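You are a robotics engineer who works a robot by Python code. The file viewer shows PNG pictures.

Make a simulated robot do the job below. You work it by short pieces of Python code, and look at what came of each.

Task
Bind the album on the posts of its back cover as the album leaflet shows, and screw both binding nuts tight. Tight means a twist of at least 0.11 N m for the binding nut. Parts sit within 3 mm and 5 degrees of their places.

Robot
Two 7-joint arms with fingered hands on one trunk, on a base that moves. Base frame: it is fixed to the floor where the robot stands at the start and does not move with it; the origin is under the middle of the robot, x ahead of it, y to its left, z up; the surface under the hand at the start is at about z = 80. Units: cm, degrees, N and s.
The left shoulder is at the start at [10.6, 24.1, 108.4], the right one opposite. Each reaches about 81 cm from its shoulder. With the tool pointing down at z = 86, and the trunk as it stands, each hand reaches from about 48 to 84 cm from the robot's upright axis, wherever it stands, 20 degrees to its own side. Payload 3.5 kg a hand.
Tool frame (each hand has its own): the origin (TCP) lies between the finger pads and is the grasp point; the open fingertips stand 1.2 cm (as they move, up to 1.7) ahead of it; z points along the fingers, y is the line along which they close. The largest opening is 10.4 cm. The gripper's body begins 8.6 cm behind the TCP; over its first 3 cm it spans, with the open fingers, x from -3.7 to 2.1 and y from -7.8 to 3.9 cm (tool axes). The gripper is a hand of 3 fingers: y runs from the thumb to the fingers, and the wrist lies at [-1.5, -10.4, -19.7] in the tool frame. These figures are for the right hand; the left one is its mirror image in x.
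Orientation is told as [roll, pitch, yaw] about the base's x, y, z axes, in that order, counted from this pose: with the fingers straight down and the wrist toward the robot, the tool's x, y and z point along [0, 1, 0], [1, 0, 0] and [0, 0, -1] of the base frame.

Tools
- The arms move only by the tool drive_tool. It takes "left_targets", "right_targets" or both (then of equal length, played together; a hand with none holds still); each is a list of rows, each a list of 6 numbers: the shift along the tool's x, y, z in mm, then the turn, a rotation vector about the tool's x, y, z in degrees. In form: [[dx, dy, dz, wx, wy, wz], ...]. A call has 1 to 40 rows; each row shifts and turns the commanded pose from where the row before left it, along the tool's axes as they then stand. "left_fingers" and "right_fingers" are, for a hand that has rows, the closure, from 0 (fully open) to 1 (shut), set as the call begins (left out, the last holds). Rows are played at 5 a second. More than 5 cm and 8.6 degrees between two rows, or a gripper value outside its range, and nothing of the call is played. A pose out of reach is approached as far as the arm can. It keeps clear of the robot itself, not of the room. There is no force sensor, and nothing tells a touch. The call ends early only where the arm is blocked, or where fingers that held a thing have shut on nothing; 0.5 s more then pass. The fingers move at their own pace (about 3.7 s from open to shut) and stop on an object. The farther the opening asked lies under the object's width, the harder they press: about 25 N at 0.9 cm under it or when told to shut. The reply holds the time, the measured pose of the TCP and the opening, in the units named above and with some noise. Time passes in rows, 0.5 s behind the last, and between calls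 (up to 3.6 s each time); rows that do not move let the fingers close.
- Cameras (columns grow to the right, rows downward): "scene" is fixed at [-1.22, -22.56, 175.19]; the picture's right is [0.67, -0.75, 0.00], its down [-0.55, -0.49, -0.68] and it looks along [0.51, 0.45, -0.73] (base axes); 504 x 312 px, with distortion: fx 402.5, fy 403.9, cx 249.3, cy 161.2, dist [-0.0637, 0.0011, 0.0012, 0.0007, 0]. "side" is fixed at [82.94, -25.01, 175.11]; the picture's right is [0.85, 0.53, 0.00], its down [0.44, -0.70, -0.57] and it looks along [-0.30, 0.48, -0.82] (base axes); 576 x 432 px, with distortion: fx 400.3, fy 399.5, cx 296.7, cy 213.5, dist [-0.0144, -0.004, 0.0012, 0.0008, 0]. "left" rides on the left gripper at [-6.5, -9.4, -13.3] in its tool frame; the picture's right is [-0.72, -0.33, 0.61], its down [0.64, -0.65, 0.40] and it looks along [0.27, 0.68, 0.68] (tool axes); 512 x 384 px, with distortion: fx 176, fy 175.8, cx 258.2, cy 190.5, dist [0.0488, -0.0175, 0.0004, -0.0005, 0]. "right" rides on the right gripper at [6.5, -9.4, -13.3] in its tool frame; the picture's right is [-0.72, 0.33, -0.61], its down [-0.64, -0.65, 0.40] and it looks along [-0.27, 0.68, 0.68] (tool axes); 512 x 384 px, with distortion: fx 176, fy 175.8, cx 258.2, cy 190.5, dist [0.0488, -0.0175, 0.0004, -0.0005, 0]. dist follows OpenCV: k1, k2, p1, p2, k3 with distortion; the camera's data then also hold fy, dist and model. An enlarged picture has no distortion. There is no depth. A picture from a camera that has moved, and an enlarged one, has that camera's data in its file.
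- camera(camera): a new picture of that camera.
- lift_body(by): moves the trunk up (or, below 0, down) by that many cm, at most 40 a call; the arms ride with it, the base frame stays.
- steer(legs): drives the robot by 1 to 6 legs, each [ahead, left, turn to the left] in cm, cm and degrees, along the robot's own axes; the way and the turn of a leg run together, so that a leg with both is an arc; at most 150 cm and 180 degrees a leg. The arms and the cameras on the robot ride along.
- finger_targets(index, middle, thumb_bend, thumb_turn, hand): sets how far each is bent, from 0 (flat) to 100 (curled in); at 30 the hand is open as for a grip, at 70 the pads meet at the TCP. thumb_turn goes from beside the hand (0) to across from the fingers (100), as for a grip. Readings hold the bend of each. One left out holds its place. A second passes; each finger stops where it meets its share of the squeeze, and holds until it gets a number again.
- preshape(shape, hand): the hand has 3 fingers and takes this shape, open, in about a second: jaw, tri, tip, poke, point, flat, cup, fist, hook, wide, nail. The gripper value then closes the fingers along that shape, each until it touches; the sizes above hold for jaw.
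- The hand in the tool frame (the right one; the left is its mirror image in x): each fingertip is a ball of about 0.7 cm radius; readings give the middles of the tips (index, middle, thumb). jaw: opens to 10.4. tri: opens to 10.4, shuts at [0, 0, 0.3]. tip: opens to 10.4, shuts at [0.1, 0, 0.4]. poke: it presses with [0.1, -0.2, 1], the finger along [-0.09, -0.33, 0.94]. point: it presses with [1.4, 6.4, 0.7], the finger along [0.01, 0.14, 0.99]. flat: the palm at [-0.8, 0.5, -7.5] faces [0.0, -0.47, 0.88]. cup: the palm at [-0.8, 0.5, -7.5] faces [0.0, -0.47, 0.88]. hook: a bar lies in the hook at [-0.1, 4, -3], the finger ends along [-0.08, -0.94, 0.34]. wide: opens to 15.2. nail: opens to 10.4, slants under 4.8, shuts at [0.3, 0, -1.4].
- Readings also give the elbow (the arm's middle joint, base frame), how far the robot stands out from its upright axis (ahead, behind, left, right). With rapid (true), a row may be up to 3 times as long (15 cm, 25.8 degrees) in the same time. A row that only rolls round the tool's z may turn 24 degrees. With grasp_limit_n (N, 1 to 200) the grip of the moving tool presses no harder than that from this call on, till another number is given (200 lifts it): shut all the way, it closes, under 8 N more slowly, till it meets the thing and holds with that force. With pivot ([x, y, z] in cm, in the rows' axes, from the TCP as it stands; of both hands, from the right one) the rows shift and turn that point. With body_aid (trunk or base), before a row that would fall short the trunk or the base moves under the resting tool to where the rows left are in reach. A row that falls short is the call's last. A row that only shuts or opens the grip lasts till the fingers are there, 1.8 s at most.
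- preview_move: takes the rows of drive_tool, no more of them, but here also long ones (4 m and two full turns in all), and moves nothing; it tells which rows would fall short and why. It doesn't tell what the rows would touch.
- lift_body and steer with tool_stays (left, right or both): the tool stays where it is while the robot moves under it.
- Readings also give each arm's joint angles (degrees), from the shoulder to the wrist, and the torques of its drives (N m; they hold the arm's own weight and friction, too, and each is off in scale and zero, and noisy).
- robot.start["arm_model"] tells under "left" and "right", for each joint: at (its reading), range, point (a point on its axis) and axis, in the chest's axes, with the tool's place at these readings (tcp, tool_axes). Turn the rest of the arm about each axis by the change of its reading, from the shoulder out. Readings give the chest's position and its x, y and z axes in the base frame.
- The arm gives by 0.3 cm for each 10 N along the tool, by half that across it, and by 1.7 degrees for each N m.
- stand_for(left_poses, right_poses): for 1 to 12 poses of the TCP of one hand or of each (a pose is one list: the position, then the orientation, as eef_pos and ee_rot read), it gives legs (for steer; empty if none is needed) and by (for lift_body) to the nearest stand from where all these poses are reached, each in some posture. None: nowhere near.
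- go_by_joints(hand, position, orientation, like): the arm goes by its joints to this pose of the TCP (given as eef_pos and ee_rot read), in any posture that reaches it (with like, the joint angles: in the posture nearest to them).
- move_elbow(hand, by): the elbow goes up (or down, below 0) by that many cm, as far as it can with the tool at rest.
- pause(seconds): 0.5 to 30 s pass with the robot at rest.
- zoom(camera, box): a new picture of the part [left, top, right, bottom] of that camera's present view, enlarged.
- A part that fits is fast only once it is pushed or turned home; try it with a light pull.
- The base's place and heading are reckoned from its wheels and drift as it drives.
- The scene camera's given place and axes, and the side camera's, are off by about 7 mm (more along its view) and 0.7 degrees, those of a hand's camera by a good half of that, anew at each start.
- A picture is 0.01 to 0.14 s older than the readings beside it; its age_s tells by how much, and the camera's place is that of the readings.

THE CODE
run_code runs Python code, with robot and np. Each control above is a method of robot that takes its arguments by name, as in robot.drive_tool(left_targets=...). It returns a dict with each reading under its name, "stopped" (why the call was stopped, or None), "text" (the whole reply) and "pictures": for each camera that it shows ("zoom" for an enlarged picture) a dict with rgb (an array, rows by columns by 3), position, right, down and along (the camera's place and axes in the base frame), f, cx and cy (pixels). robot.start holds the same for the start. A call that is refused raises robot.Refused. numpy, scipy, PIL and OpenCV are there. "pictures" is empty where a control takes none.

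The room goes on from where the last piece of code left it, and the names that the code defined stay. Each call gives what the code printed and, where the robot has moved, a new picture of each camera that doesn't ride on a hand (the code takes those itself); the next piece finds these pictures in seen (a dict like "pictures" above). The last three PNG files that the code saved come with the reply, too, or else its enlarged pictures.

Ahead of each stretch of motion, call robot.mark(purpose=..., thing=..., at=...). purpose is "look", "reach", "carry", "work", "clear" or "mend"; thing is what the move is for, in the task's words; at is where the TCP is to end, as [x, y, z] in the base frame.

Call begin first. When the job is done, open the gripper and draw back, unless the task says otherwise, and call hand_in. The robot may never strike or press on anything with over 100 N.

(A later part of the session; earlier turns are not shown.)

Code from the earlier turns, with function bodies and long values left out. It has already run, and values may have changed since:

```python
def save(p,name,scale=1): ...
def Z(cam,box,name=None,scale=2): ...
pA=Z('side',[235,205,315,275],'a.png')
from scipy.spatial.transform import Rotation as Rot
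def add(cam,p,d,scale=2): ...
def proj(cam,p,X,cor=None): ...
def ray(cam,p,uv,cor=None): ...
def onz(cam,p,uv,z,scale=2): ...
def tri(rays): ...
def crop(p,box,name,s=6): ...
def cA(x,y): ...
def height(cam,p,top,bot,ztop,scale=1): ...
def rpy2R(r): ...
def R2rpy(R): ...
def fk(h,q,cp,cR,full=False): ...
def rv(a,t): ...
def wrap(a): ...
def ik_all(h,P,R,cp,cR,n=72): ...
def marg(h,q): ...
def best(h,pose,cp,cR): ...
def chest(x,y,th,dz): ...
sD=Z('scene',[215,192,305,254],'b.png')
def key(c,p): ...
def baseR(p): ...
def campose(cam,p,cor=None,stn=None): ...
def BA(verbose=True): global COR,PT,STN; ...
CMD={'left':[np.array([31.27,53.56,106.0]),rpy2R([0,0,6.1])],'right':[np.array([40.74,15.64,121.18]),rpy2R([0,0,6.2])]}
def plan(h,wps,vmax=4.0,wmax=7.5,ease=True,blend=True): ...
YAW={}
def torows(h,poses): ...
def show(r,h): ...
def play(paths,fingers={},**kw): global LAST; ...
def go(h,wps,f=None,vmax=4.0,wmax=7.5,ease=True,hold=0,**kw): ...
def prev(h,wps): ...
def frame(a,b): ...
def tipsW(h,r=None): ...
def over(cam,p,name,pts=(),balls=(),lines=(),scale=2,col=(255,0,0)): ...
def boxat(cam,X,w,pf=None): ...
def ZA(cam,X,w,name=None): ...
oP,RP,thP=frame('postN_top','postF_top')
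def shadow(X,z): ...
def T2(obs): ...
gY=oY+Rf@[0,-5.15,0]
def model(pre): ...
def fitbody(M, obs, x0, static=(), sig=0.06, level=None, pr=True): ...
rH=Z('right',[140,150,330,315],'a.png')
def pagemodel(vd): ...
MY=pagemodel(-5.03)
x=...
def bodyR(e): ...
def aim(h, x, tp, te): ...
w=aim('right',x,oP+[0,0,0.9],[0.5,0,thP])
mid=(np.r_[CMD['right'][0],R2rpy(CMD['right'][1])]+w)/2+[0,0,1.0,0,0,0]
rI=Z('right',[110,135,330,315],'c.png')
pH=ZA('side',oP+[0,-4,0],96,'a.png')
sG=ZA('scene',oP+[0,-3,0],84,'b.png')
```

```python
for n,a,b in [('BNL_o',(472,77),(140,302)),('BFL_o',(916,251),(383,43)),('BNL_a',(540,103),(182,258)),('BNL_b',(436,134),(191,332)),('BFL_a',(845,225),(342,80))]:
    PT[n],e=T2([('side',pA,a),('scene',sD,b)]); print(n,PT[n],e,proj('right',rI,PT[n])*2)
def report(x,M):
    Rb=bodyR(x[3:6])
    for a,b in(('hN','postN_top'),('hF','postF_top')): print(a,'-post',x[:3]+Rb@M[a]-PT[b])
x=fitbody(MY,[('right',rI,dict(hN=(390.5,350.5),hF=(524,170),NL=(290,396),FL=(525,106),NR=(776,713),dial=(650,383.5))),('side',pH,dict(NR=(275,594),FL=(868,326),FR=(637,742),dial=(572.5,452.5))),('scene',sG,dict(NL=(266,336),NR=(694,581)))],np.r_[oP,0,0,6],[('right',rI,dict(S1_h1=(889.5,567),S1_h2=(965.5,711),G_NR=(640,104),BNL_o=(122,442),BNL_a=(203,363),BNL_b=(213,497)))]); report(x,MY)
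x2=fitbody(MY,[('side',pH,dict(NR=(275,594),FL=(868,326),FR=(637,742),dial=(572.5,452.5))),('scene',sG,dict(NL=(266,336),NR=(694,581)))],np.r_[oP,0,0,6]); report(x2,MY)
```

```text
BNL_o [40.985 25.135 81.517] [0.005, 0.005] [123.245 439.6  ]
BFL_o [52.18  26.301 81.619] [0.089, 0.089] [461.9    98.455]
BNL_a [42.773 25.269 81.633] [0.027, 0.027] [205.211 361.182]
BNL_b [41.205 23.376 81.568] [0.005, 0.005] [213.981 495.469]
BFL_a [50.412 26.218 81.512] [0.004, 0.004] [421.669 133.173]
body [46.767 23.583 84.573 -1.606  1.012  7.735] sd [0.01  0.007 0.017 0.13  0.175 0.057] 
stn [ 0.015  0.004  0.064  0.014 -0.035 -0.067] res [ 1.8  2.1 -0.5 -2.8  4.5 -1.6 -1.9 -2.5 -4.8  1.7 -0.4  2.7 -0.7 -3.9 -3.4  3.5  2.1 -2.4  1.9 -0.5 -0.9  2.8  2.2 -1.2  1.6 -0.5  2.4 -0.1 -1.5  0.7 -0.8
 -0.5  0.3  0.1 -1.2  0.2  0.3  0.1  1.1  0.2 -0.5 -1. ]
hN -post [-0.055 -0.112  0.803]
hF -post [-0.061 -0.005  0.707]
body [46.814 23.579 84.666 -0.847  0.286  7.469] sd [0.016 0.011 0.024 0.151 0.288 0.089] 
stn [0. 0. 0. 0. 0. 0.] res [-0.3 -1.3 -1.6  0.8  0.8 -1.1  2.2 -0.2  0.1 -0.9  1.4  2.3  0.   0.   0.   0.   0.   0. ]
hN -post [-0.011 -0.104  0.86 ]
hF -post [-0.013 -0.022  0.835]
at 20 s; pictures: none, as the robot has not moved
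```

```python
A=dict(hN=(321.5,300),hF=(471,103),NL=(213,344),FL=(472,32),NR=(713,710),dial=(597,347)); B=dict(hN=(390.5,350.5),hF=(524,170),NL=(290,396),FL=(525,106),NR=(776,713),dial=(650,383.5))
for n in A: print(n,((np.array(A[n])/2-[rH['cx'],rH['cy']])/rH['f']*rI['f']+[rI['cx'],rI['cy']])*2-B[n])
print('NL',T2([('right',rI,B['NL']),('scene',sG,(266,336))]))
print('NR',T2([('right',rI,B['NR']),('scene',sG,(694,581)),('side',pH,(275,594))]))
print('FL',T2([('right',rI,B['FL']),('side',pH,(868,326))]))
print('dial',T2([('right',rI,B['dial']),('side',pH,(572.5,452.5))]))
x3=fitbody(MY,[('right',rI,B)],np.r_[oP,0,0,6],[('right',rI,dict(S1_h1=(889.5,567),S1_h2=(965.5,711),G_NR=(640,104),BNL_o=(122,442),BNL_a=(203,363),BNL_b=(213,497)))]); report(x3,MY)
rJ=Z('right',[110,135,330,315],'c.png')
pJ=ZA('side',oP+[0,-4,0],96,'a.png')
sJ=ZA('scene',oP+[0,-3,0],84,'b.png')
print(rI['age_s'],pH['age_s'],sG['age_s'],rJ['position'],rI['position'])
```

```text
hN [  8.215 -11.11 ]
hF [ 11.88  -11.355]
NL [  9.168 -16.241]
FL [ 11.797 -12.497]
NR [-18.088   2.56 ]
dial [ 1.483 -0.988]
NL (array([42.264, 23.891, 84.65 ]), [0.072, 0.072])
NR (array([43.894, 12.272, 84.928]), [0.038, 0.059, 0.037])
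FL (array([50.981, 25.078, 84.44 ]), [0.083, 0.083])
dial (array([47.433, 18.629, 84.984]), [0.032, 0.032])
body [46.877 23.574 84.356 -4.102 -0.455  7.367] sd [0.027 0.012 0.048 0.35  0.351 0.109] 
stn [ 0.016  0.033  0.073 -0.086 -0.004 -0.036] res [-1.6  2.4  0.1 -1.   1.2 -1.9 -0.5  0.2 -0.1 -0.   0.8  0.5  0.7 -0.1  1.   0.1 -1.1  0.9 -0.2 -0.7  0.8  0.  -0.8  0.   0.3  0.5  1.2 -1.2 -0.1 -0.5]
hN -post [ 0.052 -0.104  0.514]
hF -post [ 0.051 -0.032  0.562]
0.019 0.105 0.07 [37.43 24.67 97.5 ] [37.43 24.67 97.5 ]
at 20 s; pictures: c.png, a.png, b.png
```

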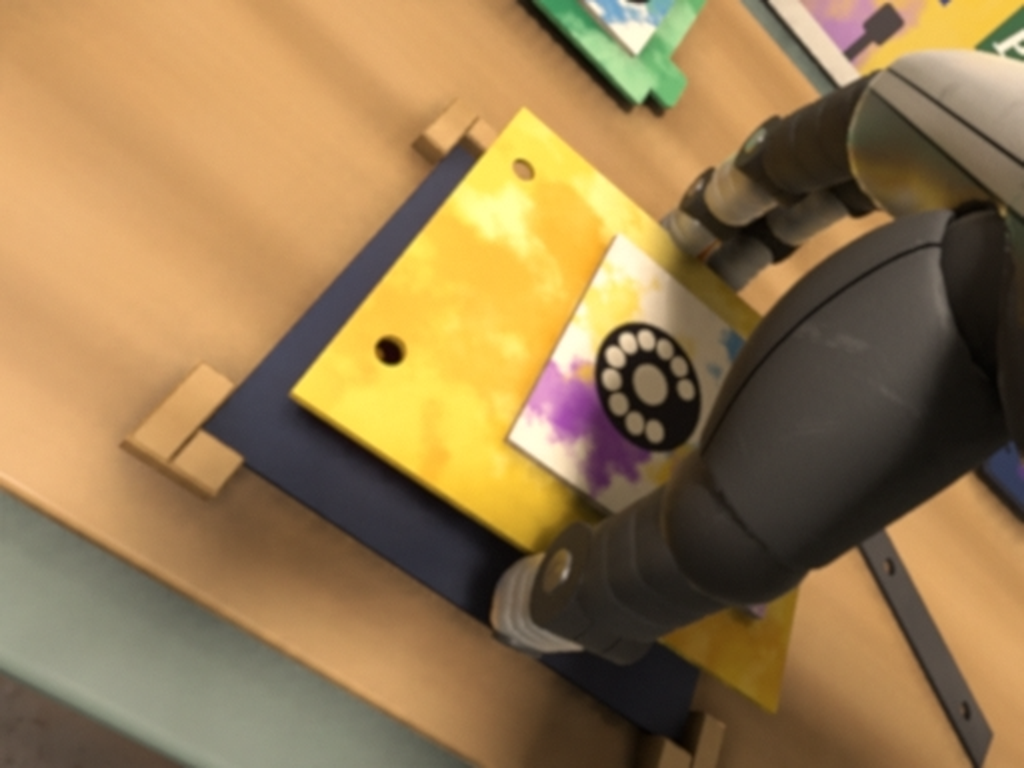

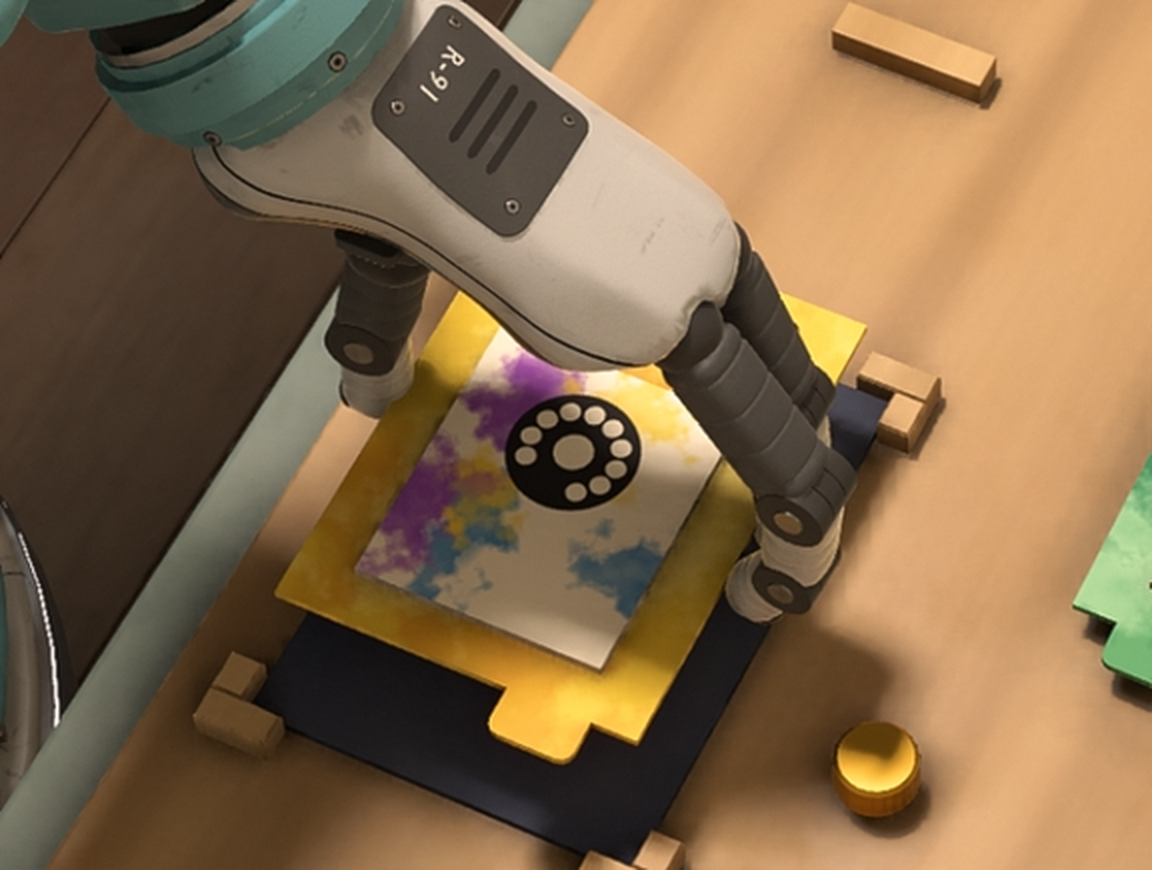

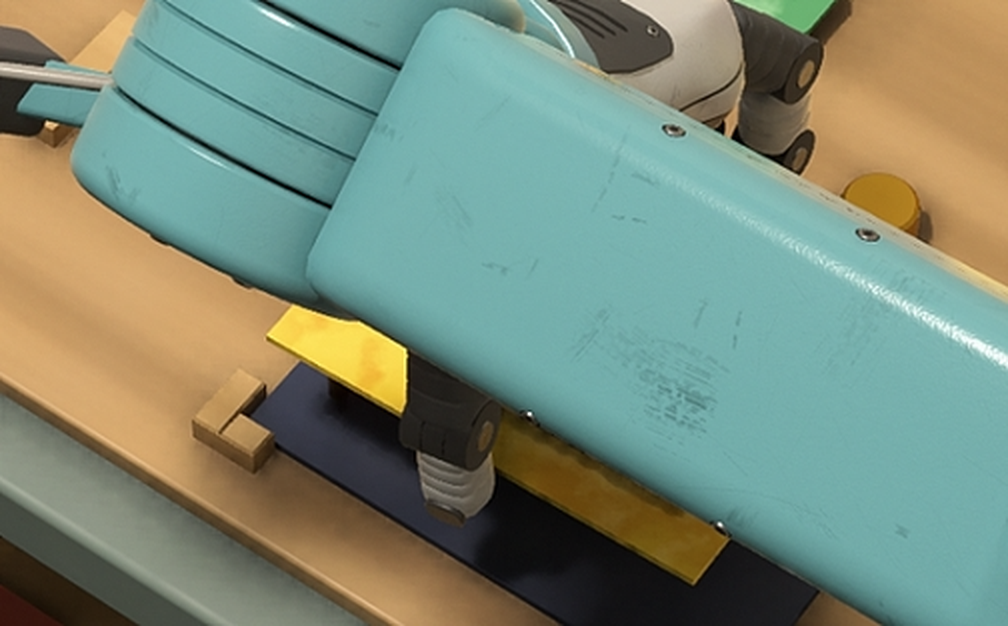

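```python
r=robot.pause(seconds=0.5); LAST=r; show(r,'right')
rJ=Z('right',[110,135,330,315],'c.png')
pJ=ZA('side',oP+[0,-4,0],96,'a.png')
sJ=ZA('scene',oP+[0,-3,0],84,'b.png')
print(rJ['age_s'],pJ['age_s'],sJ['age_s'],rJ['position'],rI['position'])
```

```text
right pos [47.5, 18.58, 84.76] rot [-3.2, 0.0, 6.4] err [-0.068 -0.053  0.182] gap 8.47 
 tips [[0.53, 4.8, 0.45], [-1.1, 4.97, 0.43], [0.06, -5.0, 0.34]] bend [38.0, 37.0, 38.0, 98.0] 
 q [101.2, 19.5, -94.6, 107.8, 48.7, -88.0, 89.4] tau [14.59, -0.61, 6.35, 0.42, -0.64, 0.13, -0.13] chest [2.06, 17.06, 108.84] stopped None t 20.0
0.029 0.082 0.114 [37.44 24.68 97.5 ] [37.43 24.67 97.5 ]
at 20 s; pictures: scene, side, c.png, a.png, b.png
```

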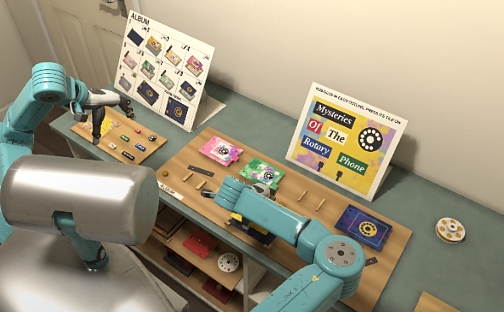

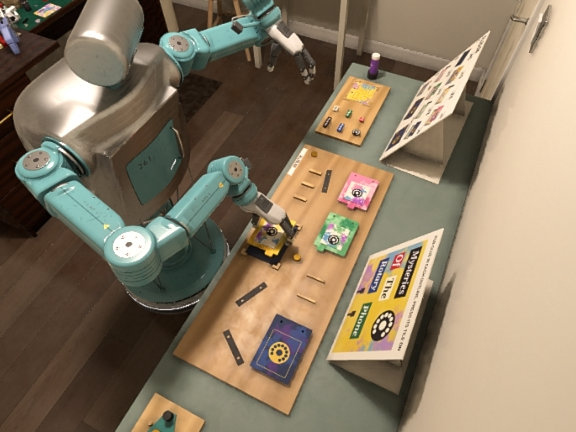

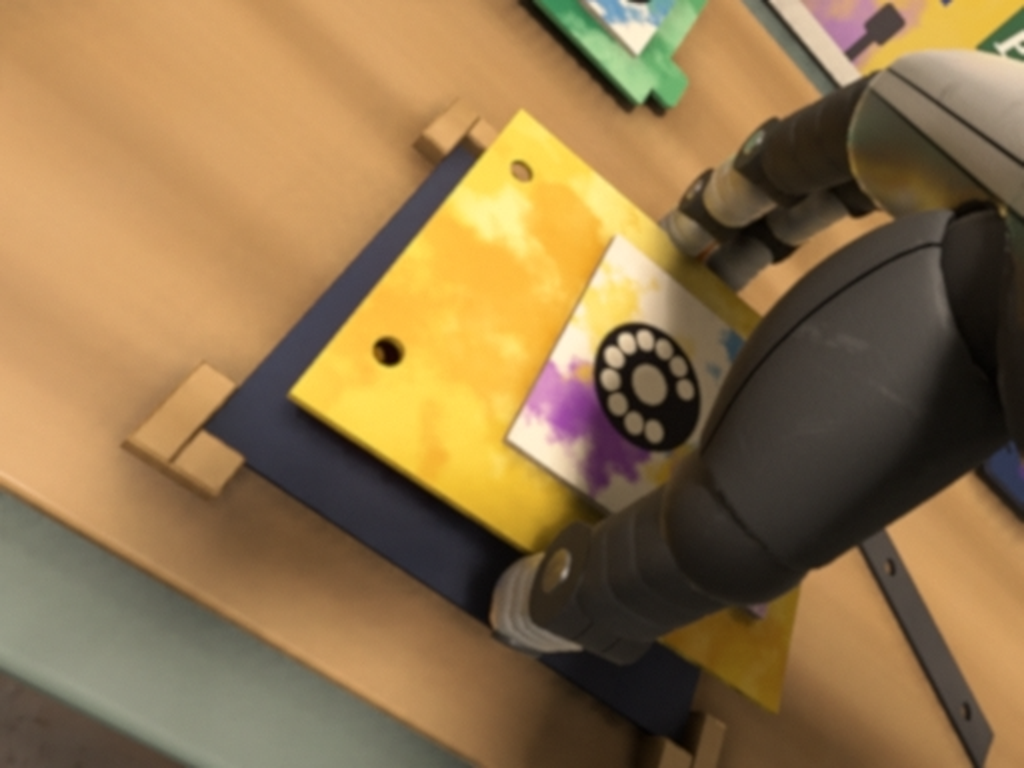

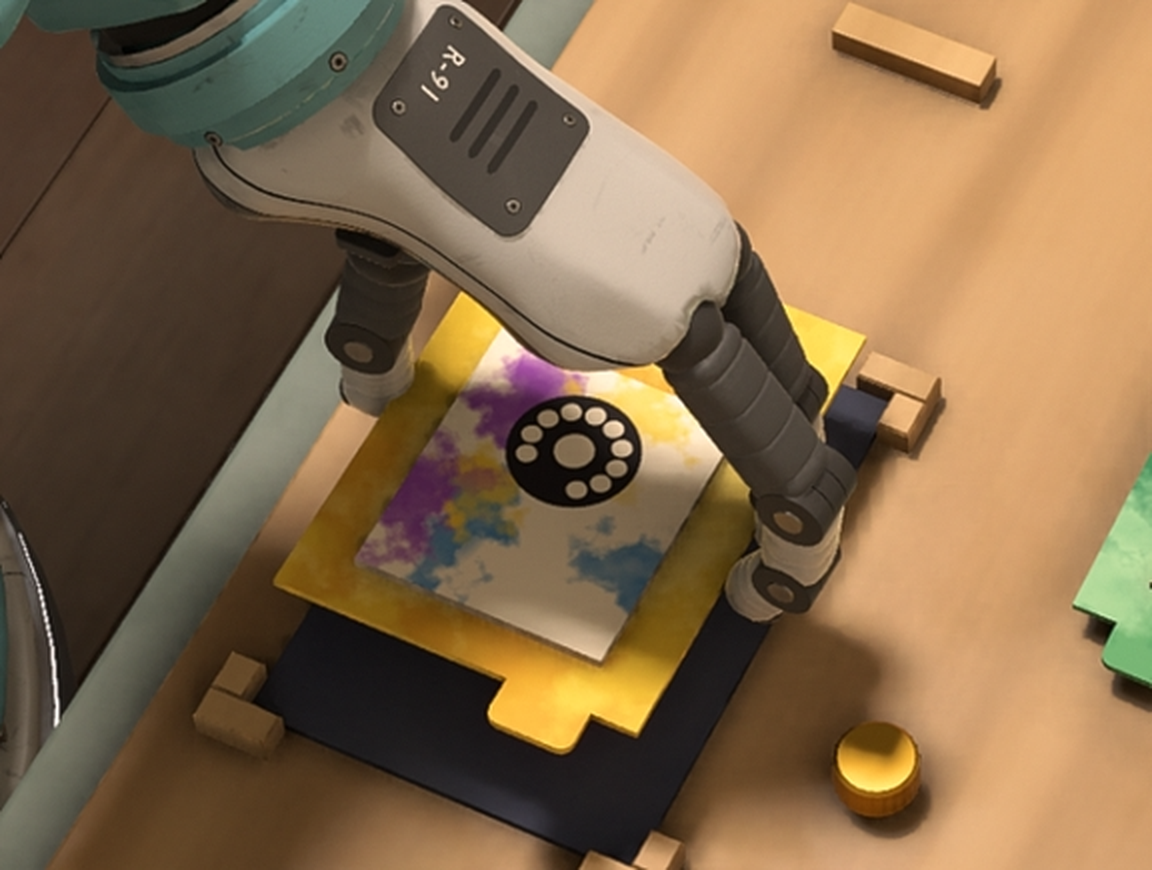

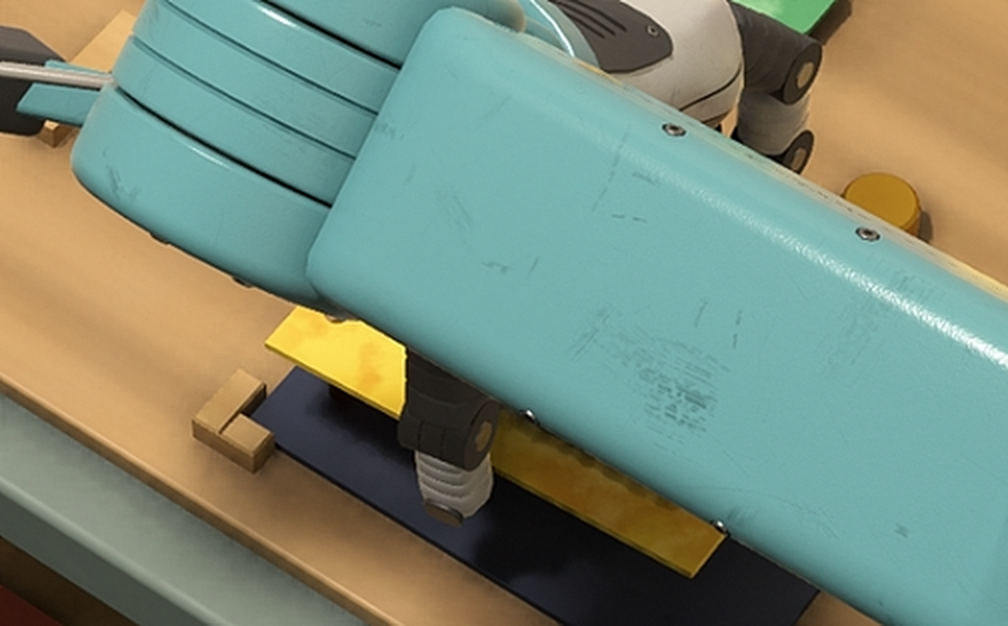

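```python
x=fitbody(MY,[('right',rJ,dict(hN=(388.5,351.5),hF=(521,171),NL=(287,397),FL=(521,108),NR=(777,713),dial=(649.5,384))),('side',pJ,dict(NR=(273,584),FL=(866,337),FR=(638,734),dial=(573.5,451))),('scene',sJ,dict(NL=(264,345),NR=(691,574)))],np.r_[oP,0,0,6],[('right',rJ,dict(S1_h1=(890,567),S1_h2=(966,711),G_NR=(640.5,104),BNL_o=(123,442),BNL_a=(204,363),BNL_b=(214,497)))]); report(x,MY)
print(aim('right',x,oP+[0,0,.3],[-1,0,thP]),CMD['right'][0])
```

```text
body [46.799 23.605 84.328 -4.114  0.602  7.387] sd [0.01  0.007 0.017 0.127 0.172 0.056] 
stn [-0.001  0.033  0.055 -0.093 -0.039 -0.089] res [-1.9  2.3 -0.6 -0.3  1.7 -1.9 -0.6  0.2  0.3  2.1 -0.9  0.9  0.9 -0.8  1.  -1.4 -1.  -1.   1.9  0.4  1.5 -1.   2.1  0.7  1.  -0.6  1.3 -0.4 -0.8  0.3  0.1
 -1.4  1.1 -0.6 -0.4 -0.6 -0.   0.6  0.9 -1.3 -0.6 -1.3]
hN -post [-0.026 -0.073  0.537]
hF -post [-0.027  0.001  0.482]
[47.528 18.653 84.097 -0.307 -0.744  5.606] [47.568 18.633 84.578]
at 20 s; pictures: none, as the robot has not moved
```

```python
xY=x.copy()
P=[aim('right',x,oP+[0,0.0,dz],[rl,0.2,thP]) for dz,rl in[(0.5,-2.5),(0.25,-1.5),(-0.1,-1),(-0.5,-1)]]
r=play({'right':P})
rJ=Z('right',[110,135,330,315],'c.png')
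pJ=ZA('side',oP+[0,-4,0],96,'a.png')
```

```text
right pos [47.46, 18.54, 83.31] rot [-0.4, -0.6, 5.6] err [-0.068 -0.113  0.014] gap 8.47 
 tips [[0.53, 4.8, 0.45], [-1.1, 4.97, 0.43], [0.06, -5.0, 0.34]] bend [38.0, 37.0, 38.0, 98.0] 
 q [98.8, 21.1, -94.9, 109.1, 45.6, -86.0, 92.0] tau [13.85, -1.09, 6.19, 0.46, -0.7, 0.25, -0.16] chest [2.05, 17.06, 108.84] stopped None t 21.3
at 21 s; pictures: scene, side, c.png, a.png
```

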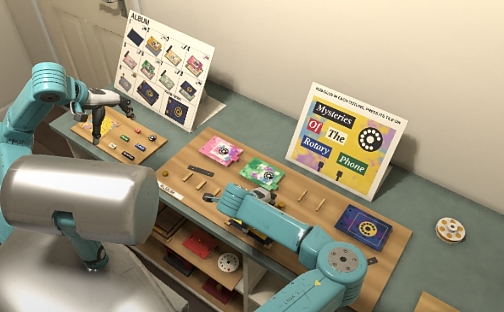

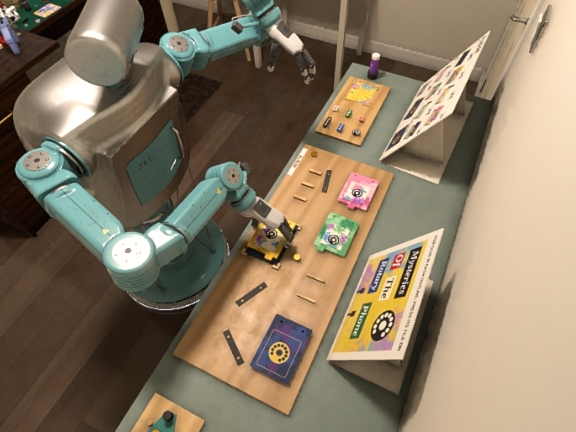

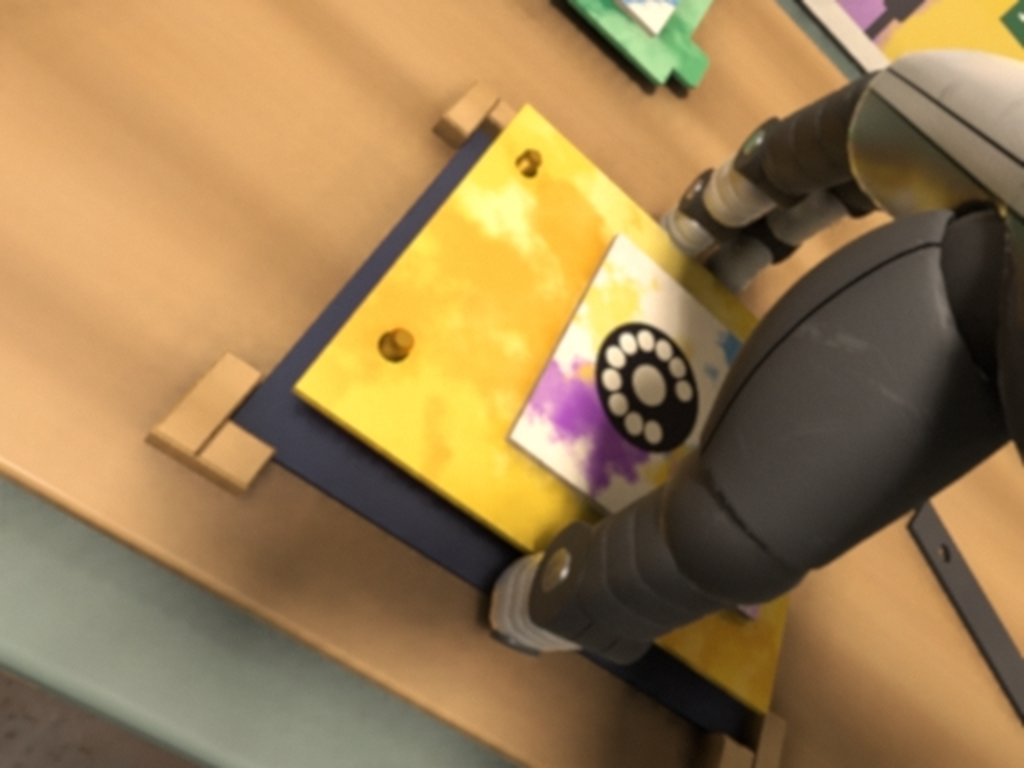

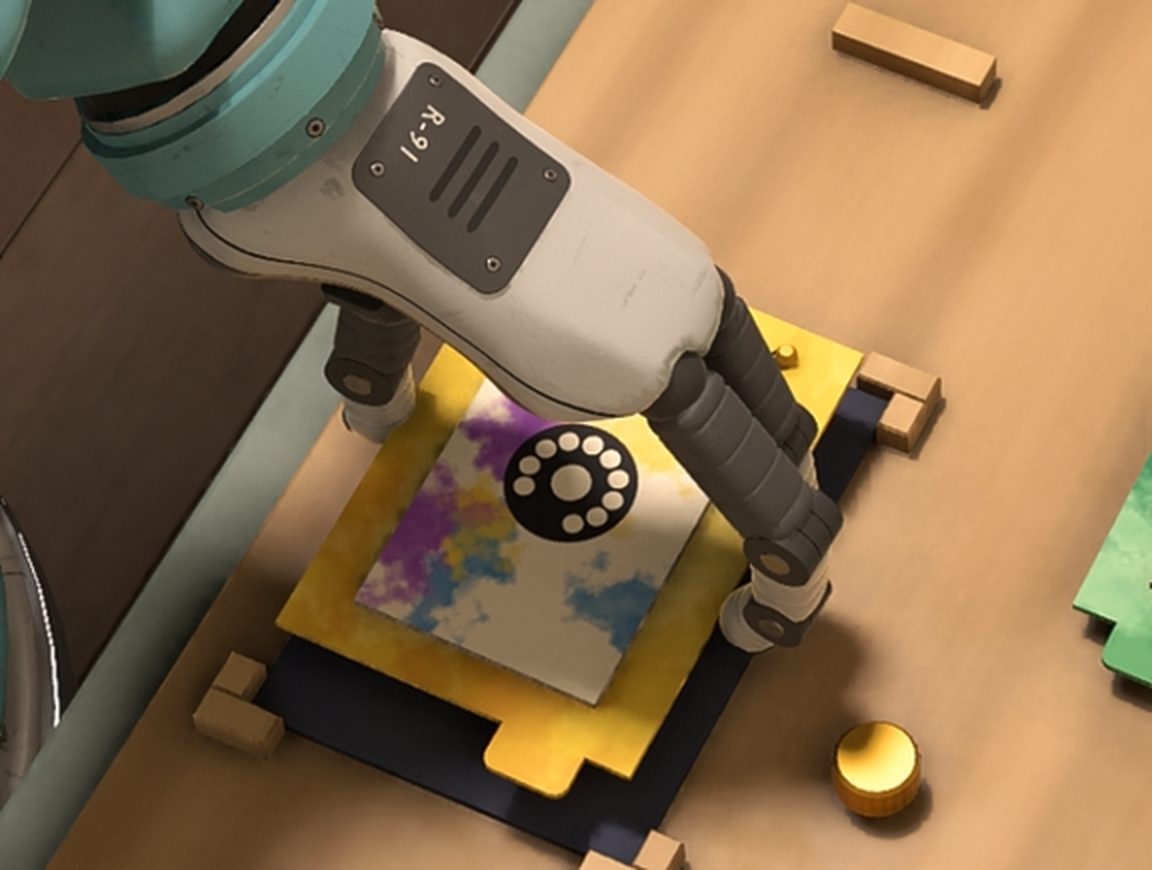

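```python
def cur(h): return np.r_[CMD[h][0],R2rpy(CMD[h][1])[:2],YAW[h]]
c=cur('right')
r=play({'right':[c+[0,.03,-.4,-.5,0,0],c+[0,.05,-.8,-1,0,0],c+[0,.05,-1.1,-1.2,0,0]]})
robot.mark(purpose='clear',thing='yellow page',at=[47.5,18.6,86.0])
r=play({'right':[cur('right')]},{'right':0.0})
rJ=Z('right',[110,135,330,315],'c.png')
pJ=ZA('side',oP+[0,-4,0],96,'a.png')
```

```text
right pos [47.35, 18.56, 82.21] rot [-1.1, -0.6, 5.6] err [-0.178 -0.143  0.014] gap 8.47 
 tips [[0.53, 4.8, 0.45], [-1.1, 4.97, 0.43], [0.06, -5.0, 0.34]] bend [38.0, 37.0, 38.0, 98.0] 
 q [97.8, 20.4, -95.8, 108.2, 44.5, -85.9, 92.1] tau [13.96, -0.8, 6.09, 1.14, -0.69, 0.15, -0.09] chest [2.06, 17.05, 108.84] stopped None t 22.1
right pos [47.33, 18.57, 82.23] rot [-1.1, -0.6, 5.6] err [-0.198 -0.133  0.034] gap 10.38 
 tips [[0.63, 5.85, 0.26], [-1.11, 5.92, 0.39], [-0.02, -6.03, 0.11]] bend [30.0, 30.0, 30.0, 97.0] 
 q [97.8, 20.4, -95.8, 108.2, 44.5, -85.9, 92.1] tau [14.23, -0.61, 6.03, 0.76, -0.63, 0.15, -0.13] chest [2.06, 17.06, 108.84] stopped None t 23.6
at 24 s; pictures: scene, side, c.png, a.png
```

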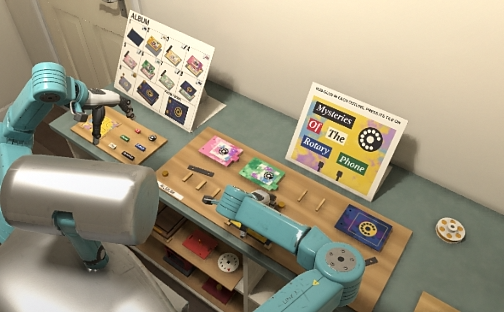

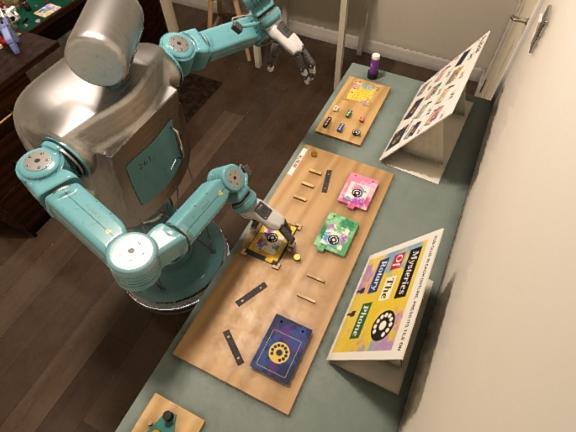

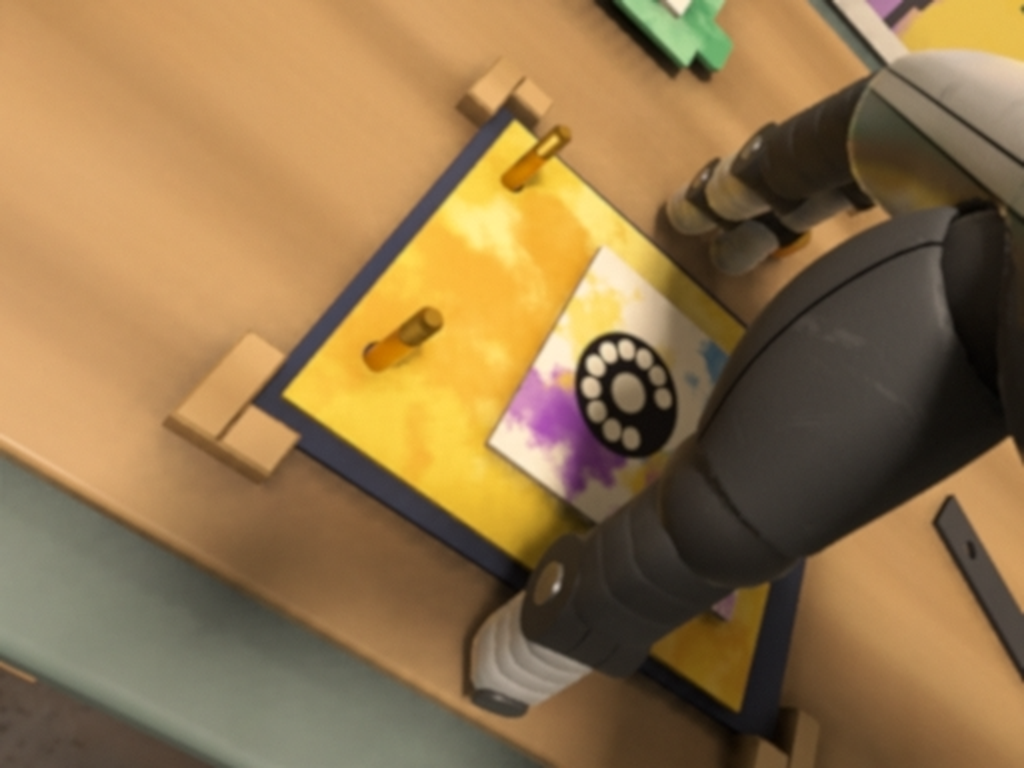

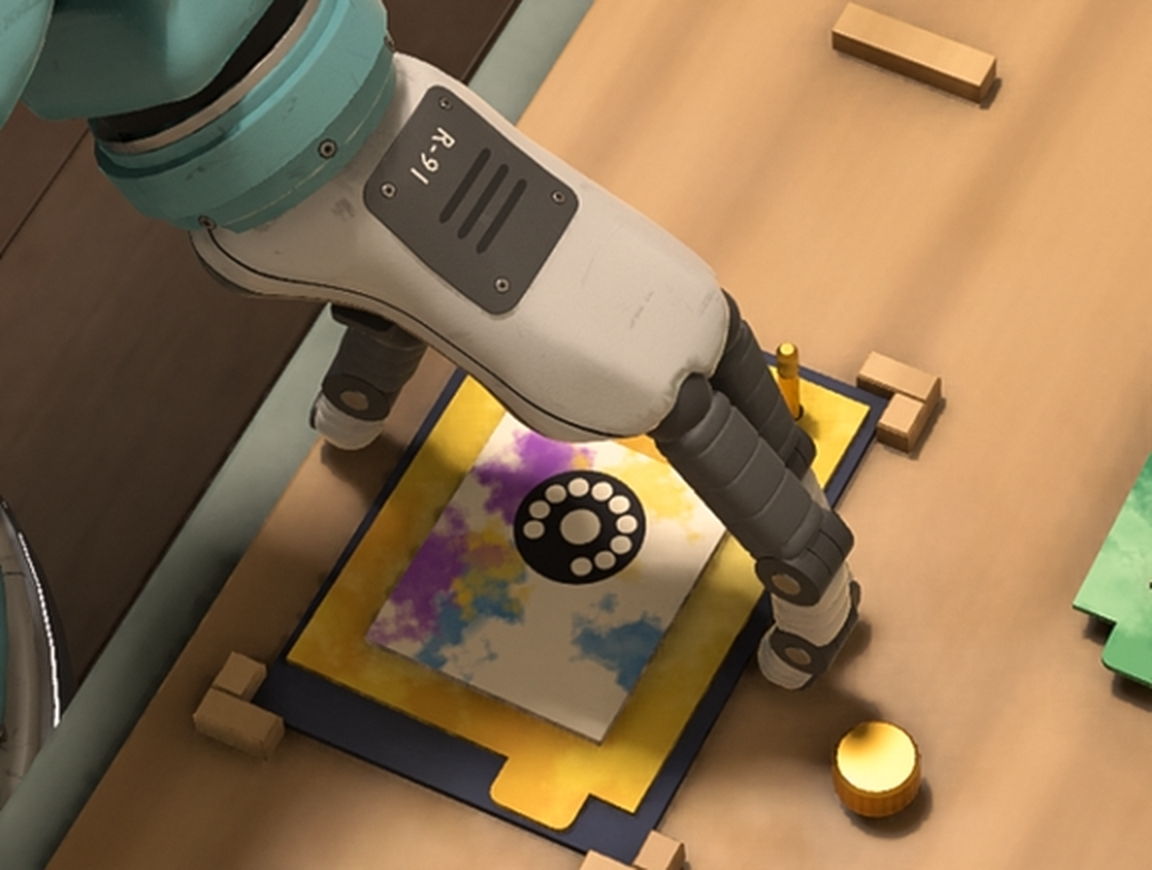

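```python
add('right',rJ,dict(postN_top=(433,318),postF_top=(563,132.5),S1_h1=(971.5,550),G_NR=(683,67)))
c=cur('right')
oS,RS,thS=frame('S1_h2','S1_h1'); yw=thS-90; print(oS,yw)
r=go('right',[c+[0.1,-.3,2.2,.5,0,0],[48.3,15.5,86,0,0,1]])
robot.mark(purpose='reach',thing='first spacer strip',at=[float(oS[0]),float(oS[1]),80.6])
r=robot.preshape(shape='nail',hand='right'); show(r,'right')
g=oS-rpy2R([0,0,yw])@[0.3,0,0]
r=go('right',[[g[0]-.3,g[1]+1.5,85.5,0,0,yw+3],[g[0]+.1,g[1]+.1,83.2,0,0,yw]],f=0.75,vmax=1.4)
print(tipsW('right'))
rK=ZA('right',oS+[0,0,1],190); over('right',rK,'c.png',[PT['S1_h1'],PT['S1_h2']],tipsW('right'))
pK=ZA('side',oS,80); over('side',pK,'a.png',[],tipsW('right'))
sK=ZA('scene',oS+[0,0,1],84); over('scene',sK,'b.png',[],tipsW('right'))
```

```text
[51.895  2.556 81.132] -19.937509128215936
right pos [48.07, 15.47, 85.89] rot [0.2, -0.1, 0.8] err [-0.23 -0.03 -0.11] gap 10.38 
 tips [[0.64, 5.82, 0.3], [-1.11, 5.92, 0.39], [-0.02, -6.03, 0.11]] bend [30.0, 30.0, 30.0, 97.0] 
 q [101.6, 25.8, -92.8, 111.9, 49.6, -88.7, 93.0] tau [14.58, -0.81, 6.14, 0.24, -0.54, 0.05, -0.07] chest [2.06, 17.08, 108.83] stopped None t 24.4
right pos [48.07, 15.48, 85.88] rot [0.1, -0.1, 0.8] err [-0.23 -0.02 -0.12] gap 9.63 
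 tips [[0.11, 5.81, 0.21], [-0.86, -0.33, -4.57], [0.02, -6.02, 0.14]] bend [32.0, 92.0, 30.0, 97.0] 
 q [101.6, 25.7, -92.8, 111.9, 49.6, -88.8, 93.0] tau [13.85, -0.77, 6.18, 0.59, -0.58, 0.16, -0.13] chest [2.06, 17.06, 108.83] stopped None t 25.3
right pos [51.75, 2.29, 83.12] rot [0.1, 0.0, -19.9] err [-0.143 -0.084 -0.08 ] gap 2.68 
 tips [[0.2, 2.02, -1.37], [-0.93, -0.44, -4.68], [0.27, -2.17, -1.51]] bend [71.0, 93.0, 50.0, 100.0] 
 q [98.8, 41.8, -94.8, 112.7, 46.7, -89.5, 99.6] tau [13.38, 0.21, 6.15, 0.86, -0.66, 0.11, -0.07] chest [2.04, 17.05, 108.87] stopped None t 28.1
[[53.717  1.788 84.49 ]
 [51.017  1.558 87.798]
 [49.801  3.28  84.63 ]]
at 28 s; pictures: scene, side, c.png, a.png, b.png
```

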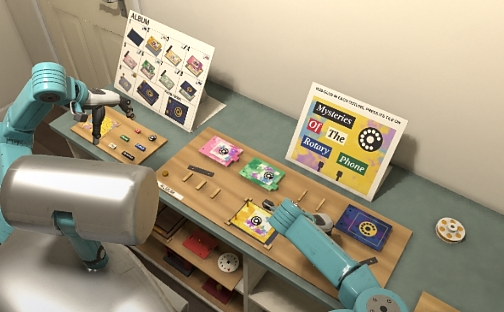

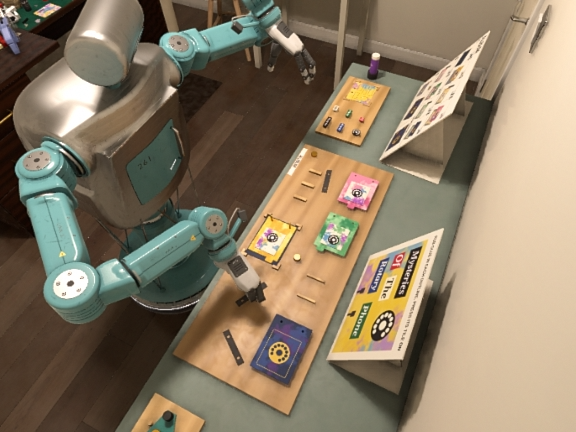

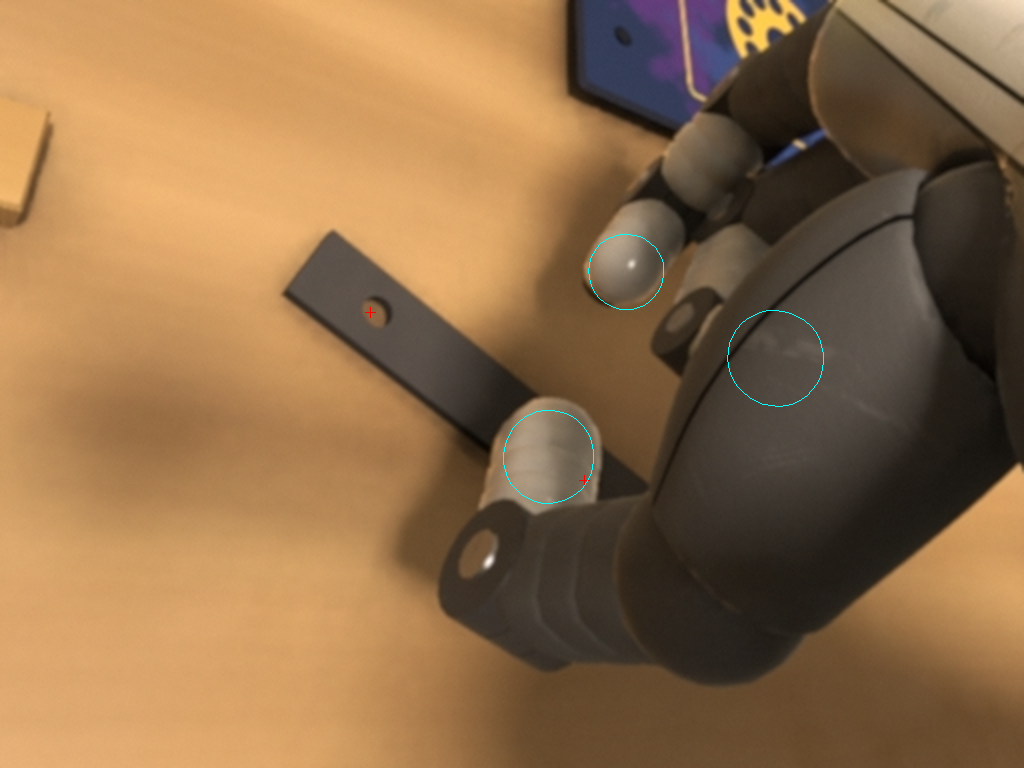

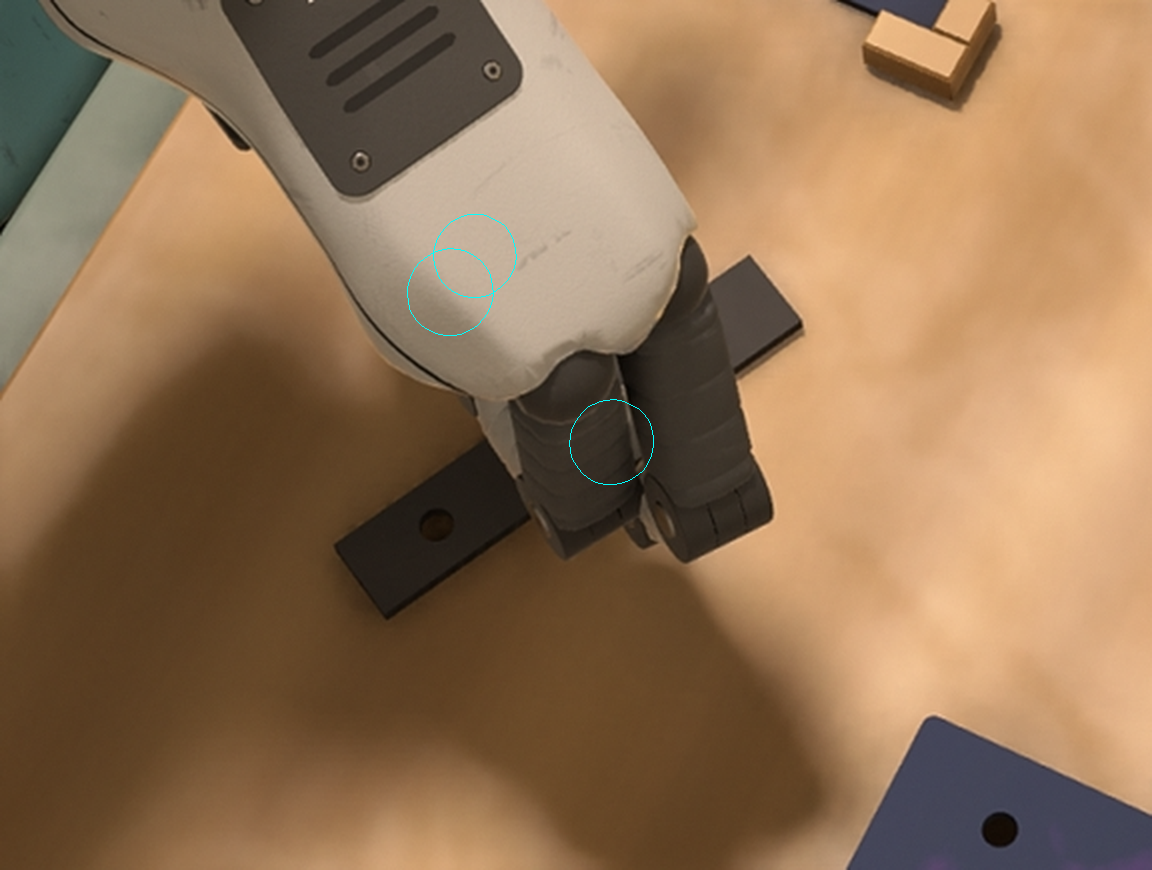

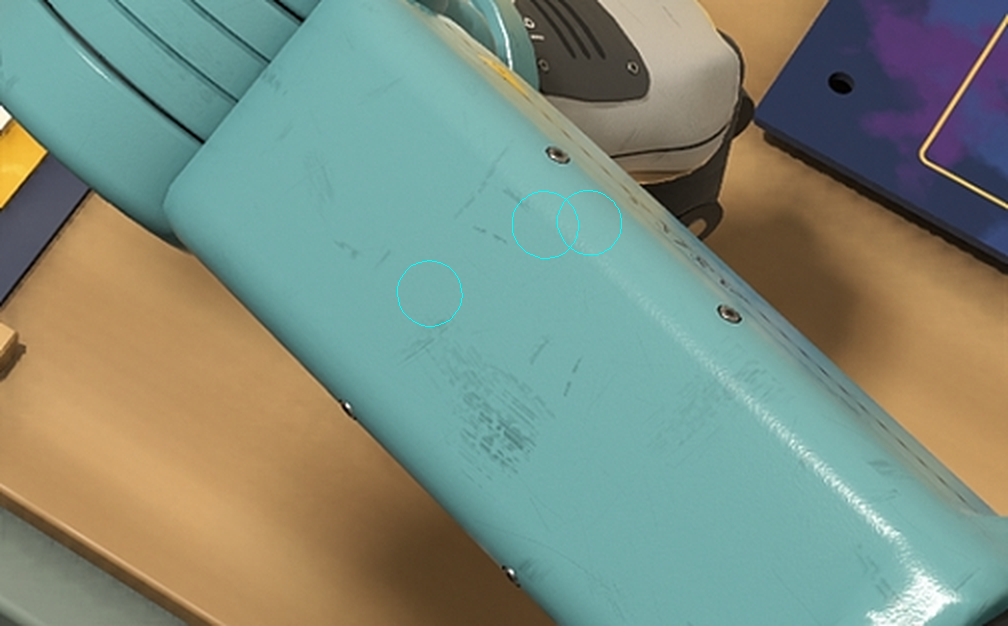

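```python
print(onz('right',rK,(377,312),81.132)-PT['S1_h1'], rK['position']-(np.array(LAST['right_eef_pos'])+rpy2R(LAST['right_ee_rot'])@[6.47,-9.37,-13.27]))
c=cur('right')
r=go('right',[c+[.15,0,-1.5,0,0,0],np.r_[c[0]+.15,c[1],80.3,0,-1,yw]],vmax=1.1)
print(tipsW('right'))
rK=Z('right',[180,170,320,290]); over('right',rK,'c.png',[PT['S1_h1'],PT['S1_h2']],tipsW('right'))
```

```text
[ 0.056 -0.129 -0.   ] [ 0.006 -0.061  0.039]
right pos [51.95, 2.41, 80.08] rot [0.1, -0.9, -19.8] err [-0.093  0.036 -0.22 ] gap 2.68 
 tips [[0.2, 2.02, -1.37], [-0.93, -0.44, -4.68], [0.27, -2.17, -1.51]] bend [71.0, 93.0, 50.0, 100.0] 
 q [95.3, 41.2, -96.4, 111.3, 42.1, -87.5, 101.2] tau [13.07, -0.36, 6.0, 1.08, -0.68, 0.07, -0.09] chest [2.04, 17.06, 108.87] stopped None t 29.4
[[53.897  1.919 81.482]
 [51.149  1.701 84.751]
 [49.977  3.405 81.556]]
at 29 s; pictures: scene, side, c.png
```

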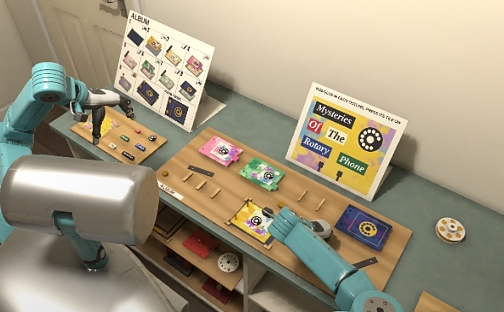

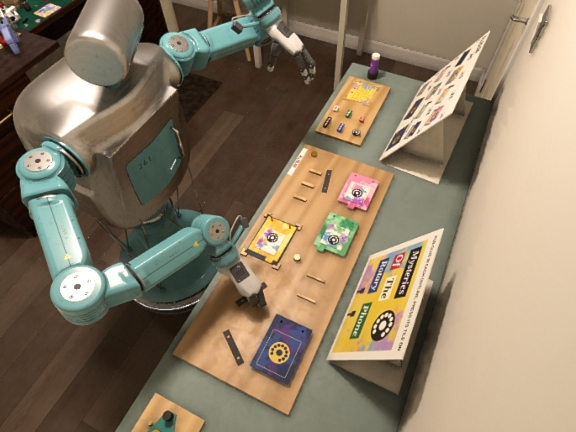

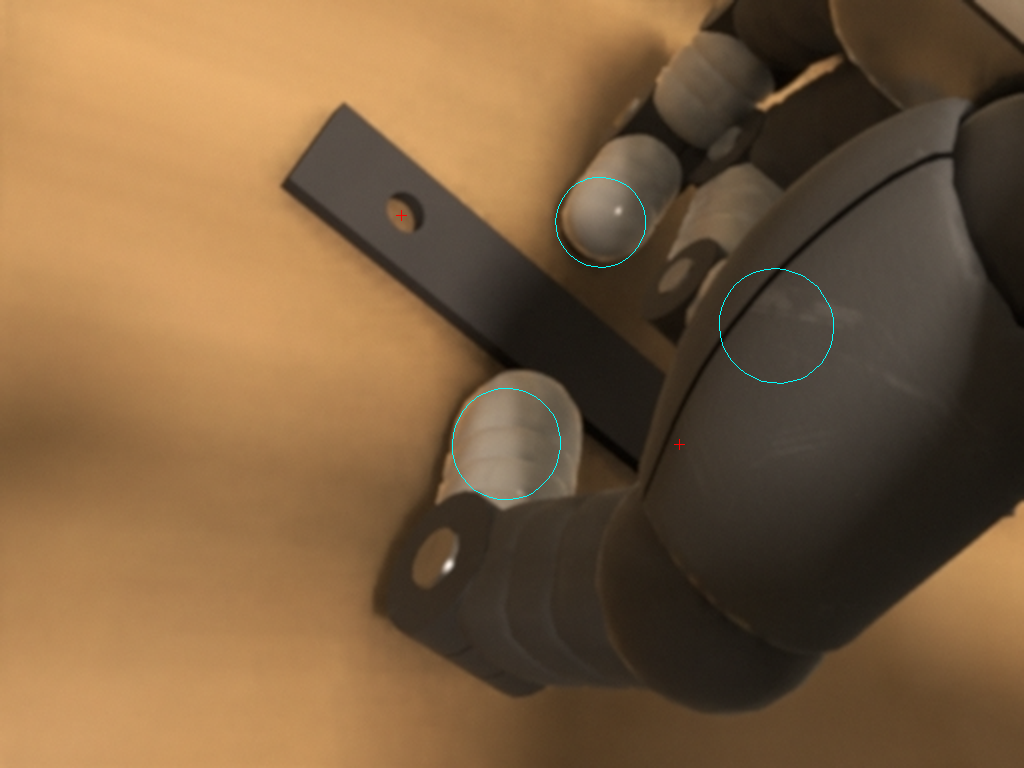

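```python
c=cur('right')
r=play({'right':[c+[.03,-.03,-.3,0,0,0]]})
print(tipsW('right'))
rK=Z('right',[180,170,320,290]); over('right',rK,'c.png',[PT['S1_h1'],PT['S1_h2']],tipsW('right'))
```

```text
right pos [51.97, 2.26, 80.04] rot [0.1, -1.0, -19.8] err [-0.103 -0.084  0.04 ] gap 2.68 
 tips [[0.2, 2.02, -1.37], [-0.93, -0.44, -4.68], [0.26, -2.09, -1.63]] bend [71.0, 93.0, 50.0, 100.0] 
 q [95.1, 41.2, -96.4, 111.1, 41.8, -87.4, 101.2] tau [12.01, -0.43, 5.43, 1.07, -0.4, 0.07, -0.09] chest [2.02, 17.06, 108.87] stopped None t 30.1
[[53.915  1.77  81.445]
 [51.161  1.554 84.71 ]
 [50.064  3.219 81.634]]
at 30 s; pictures: scene, side, c.png
```

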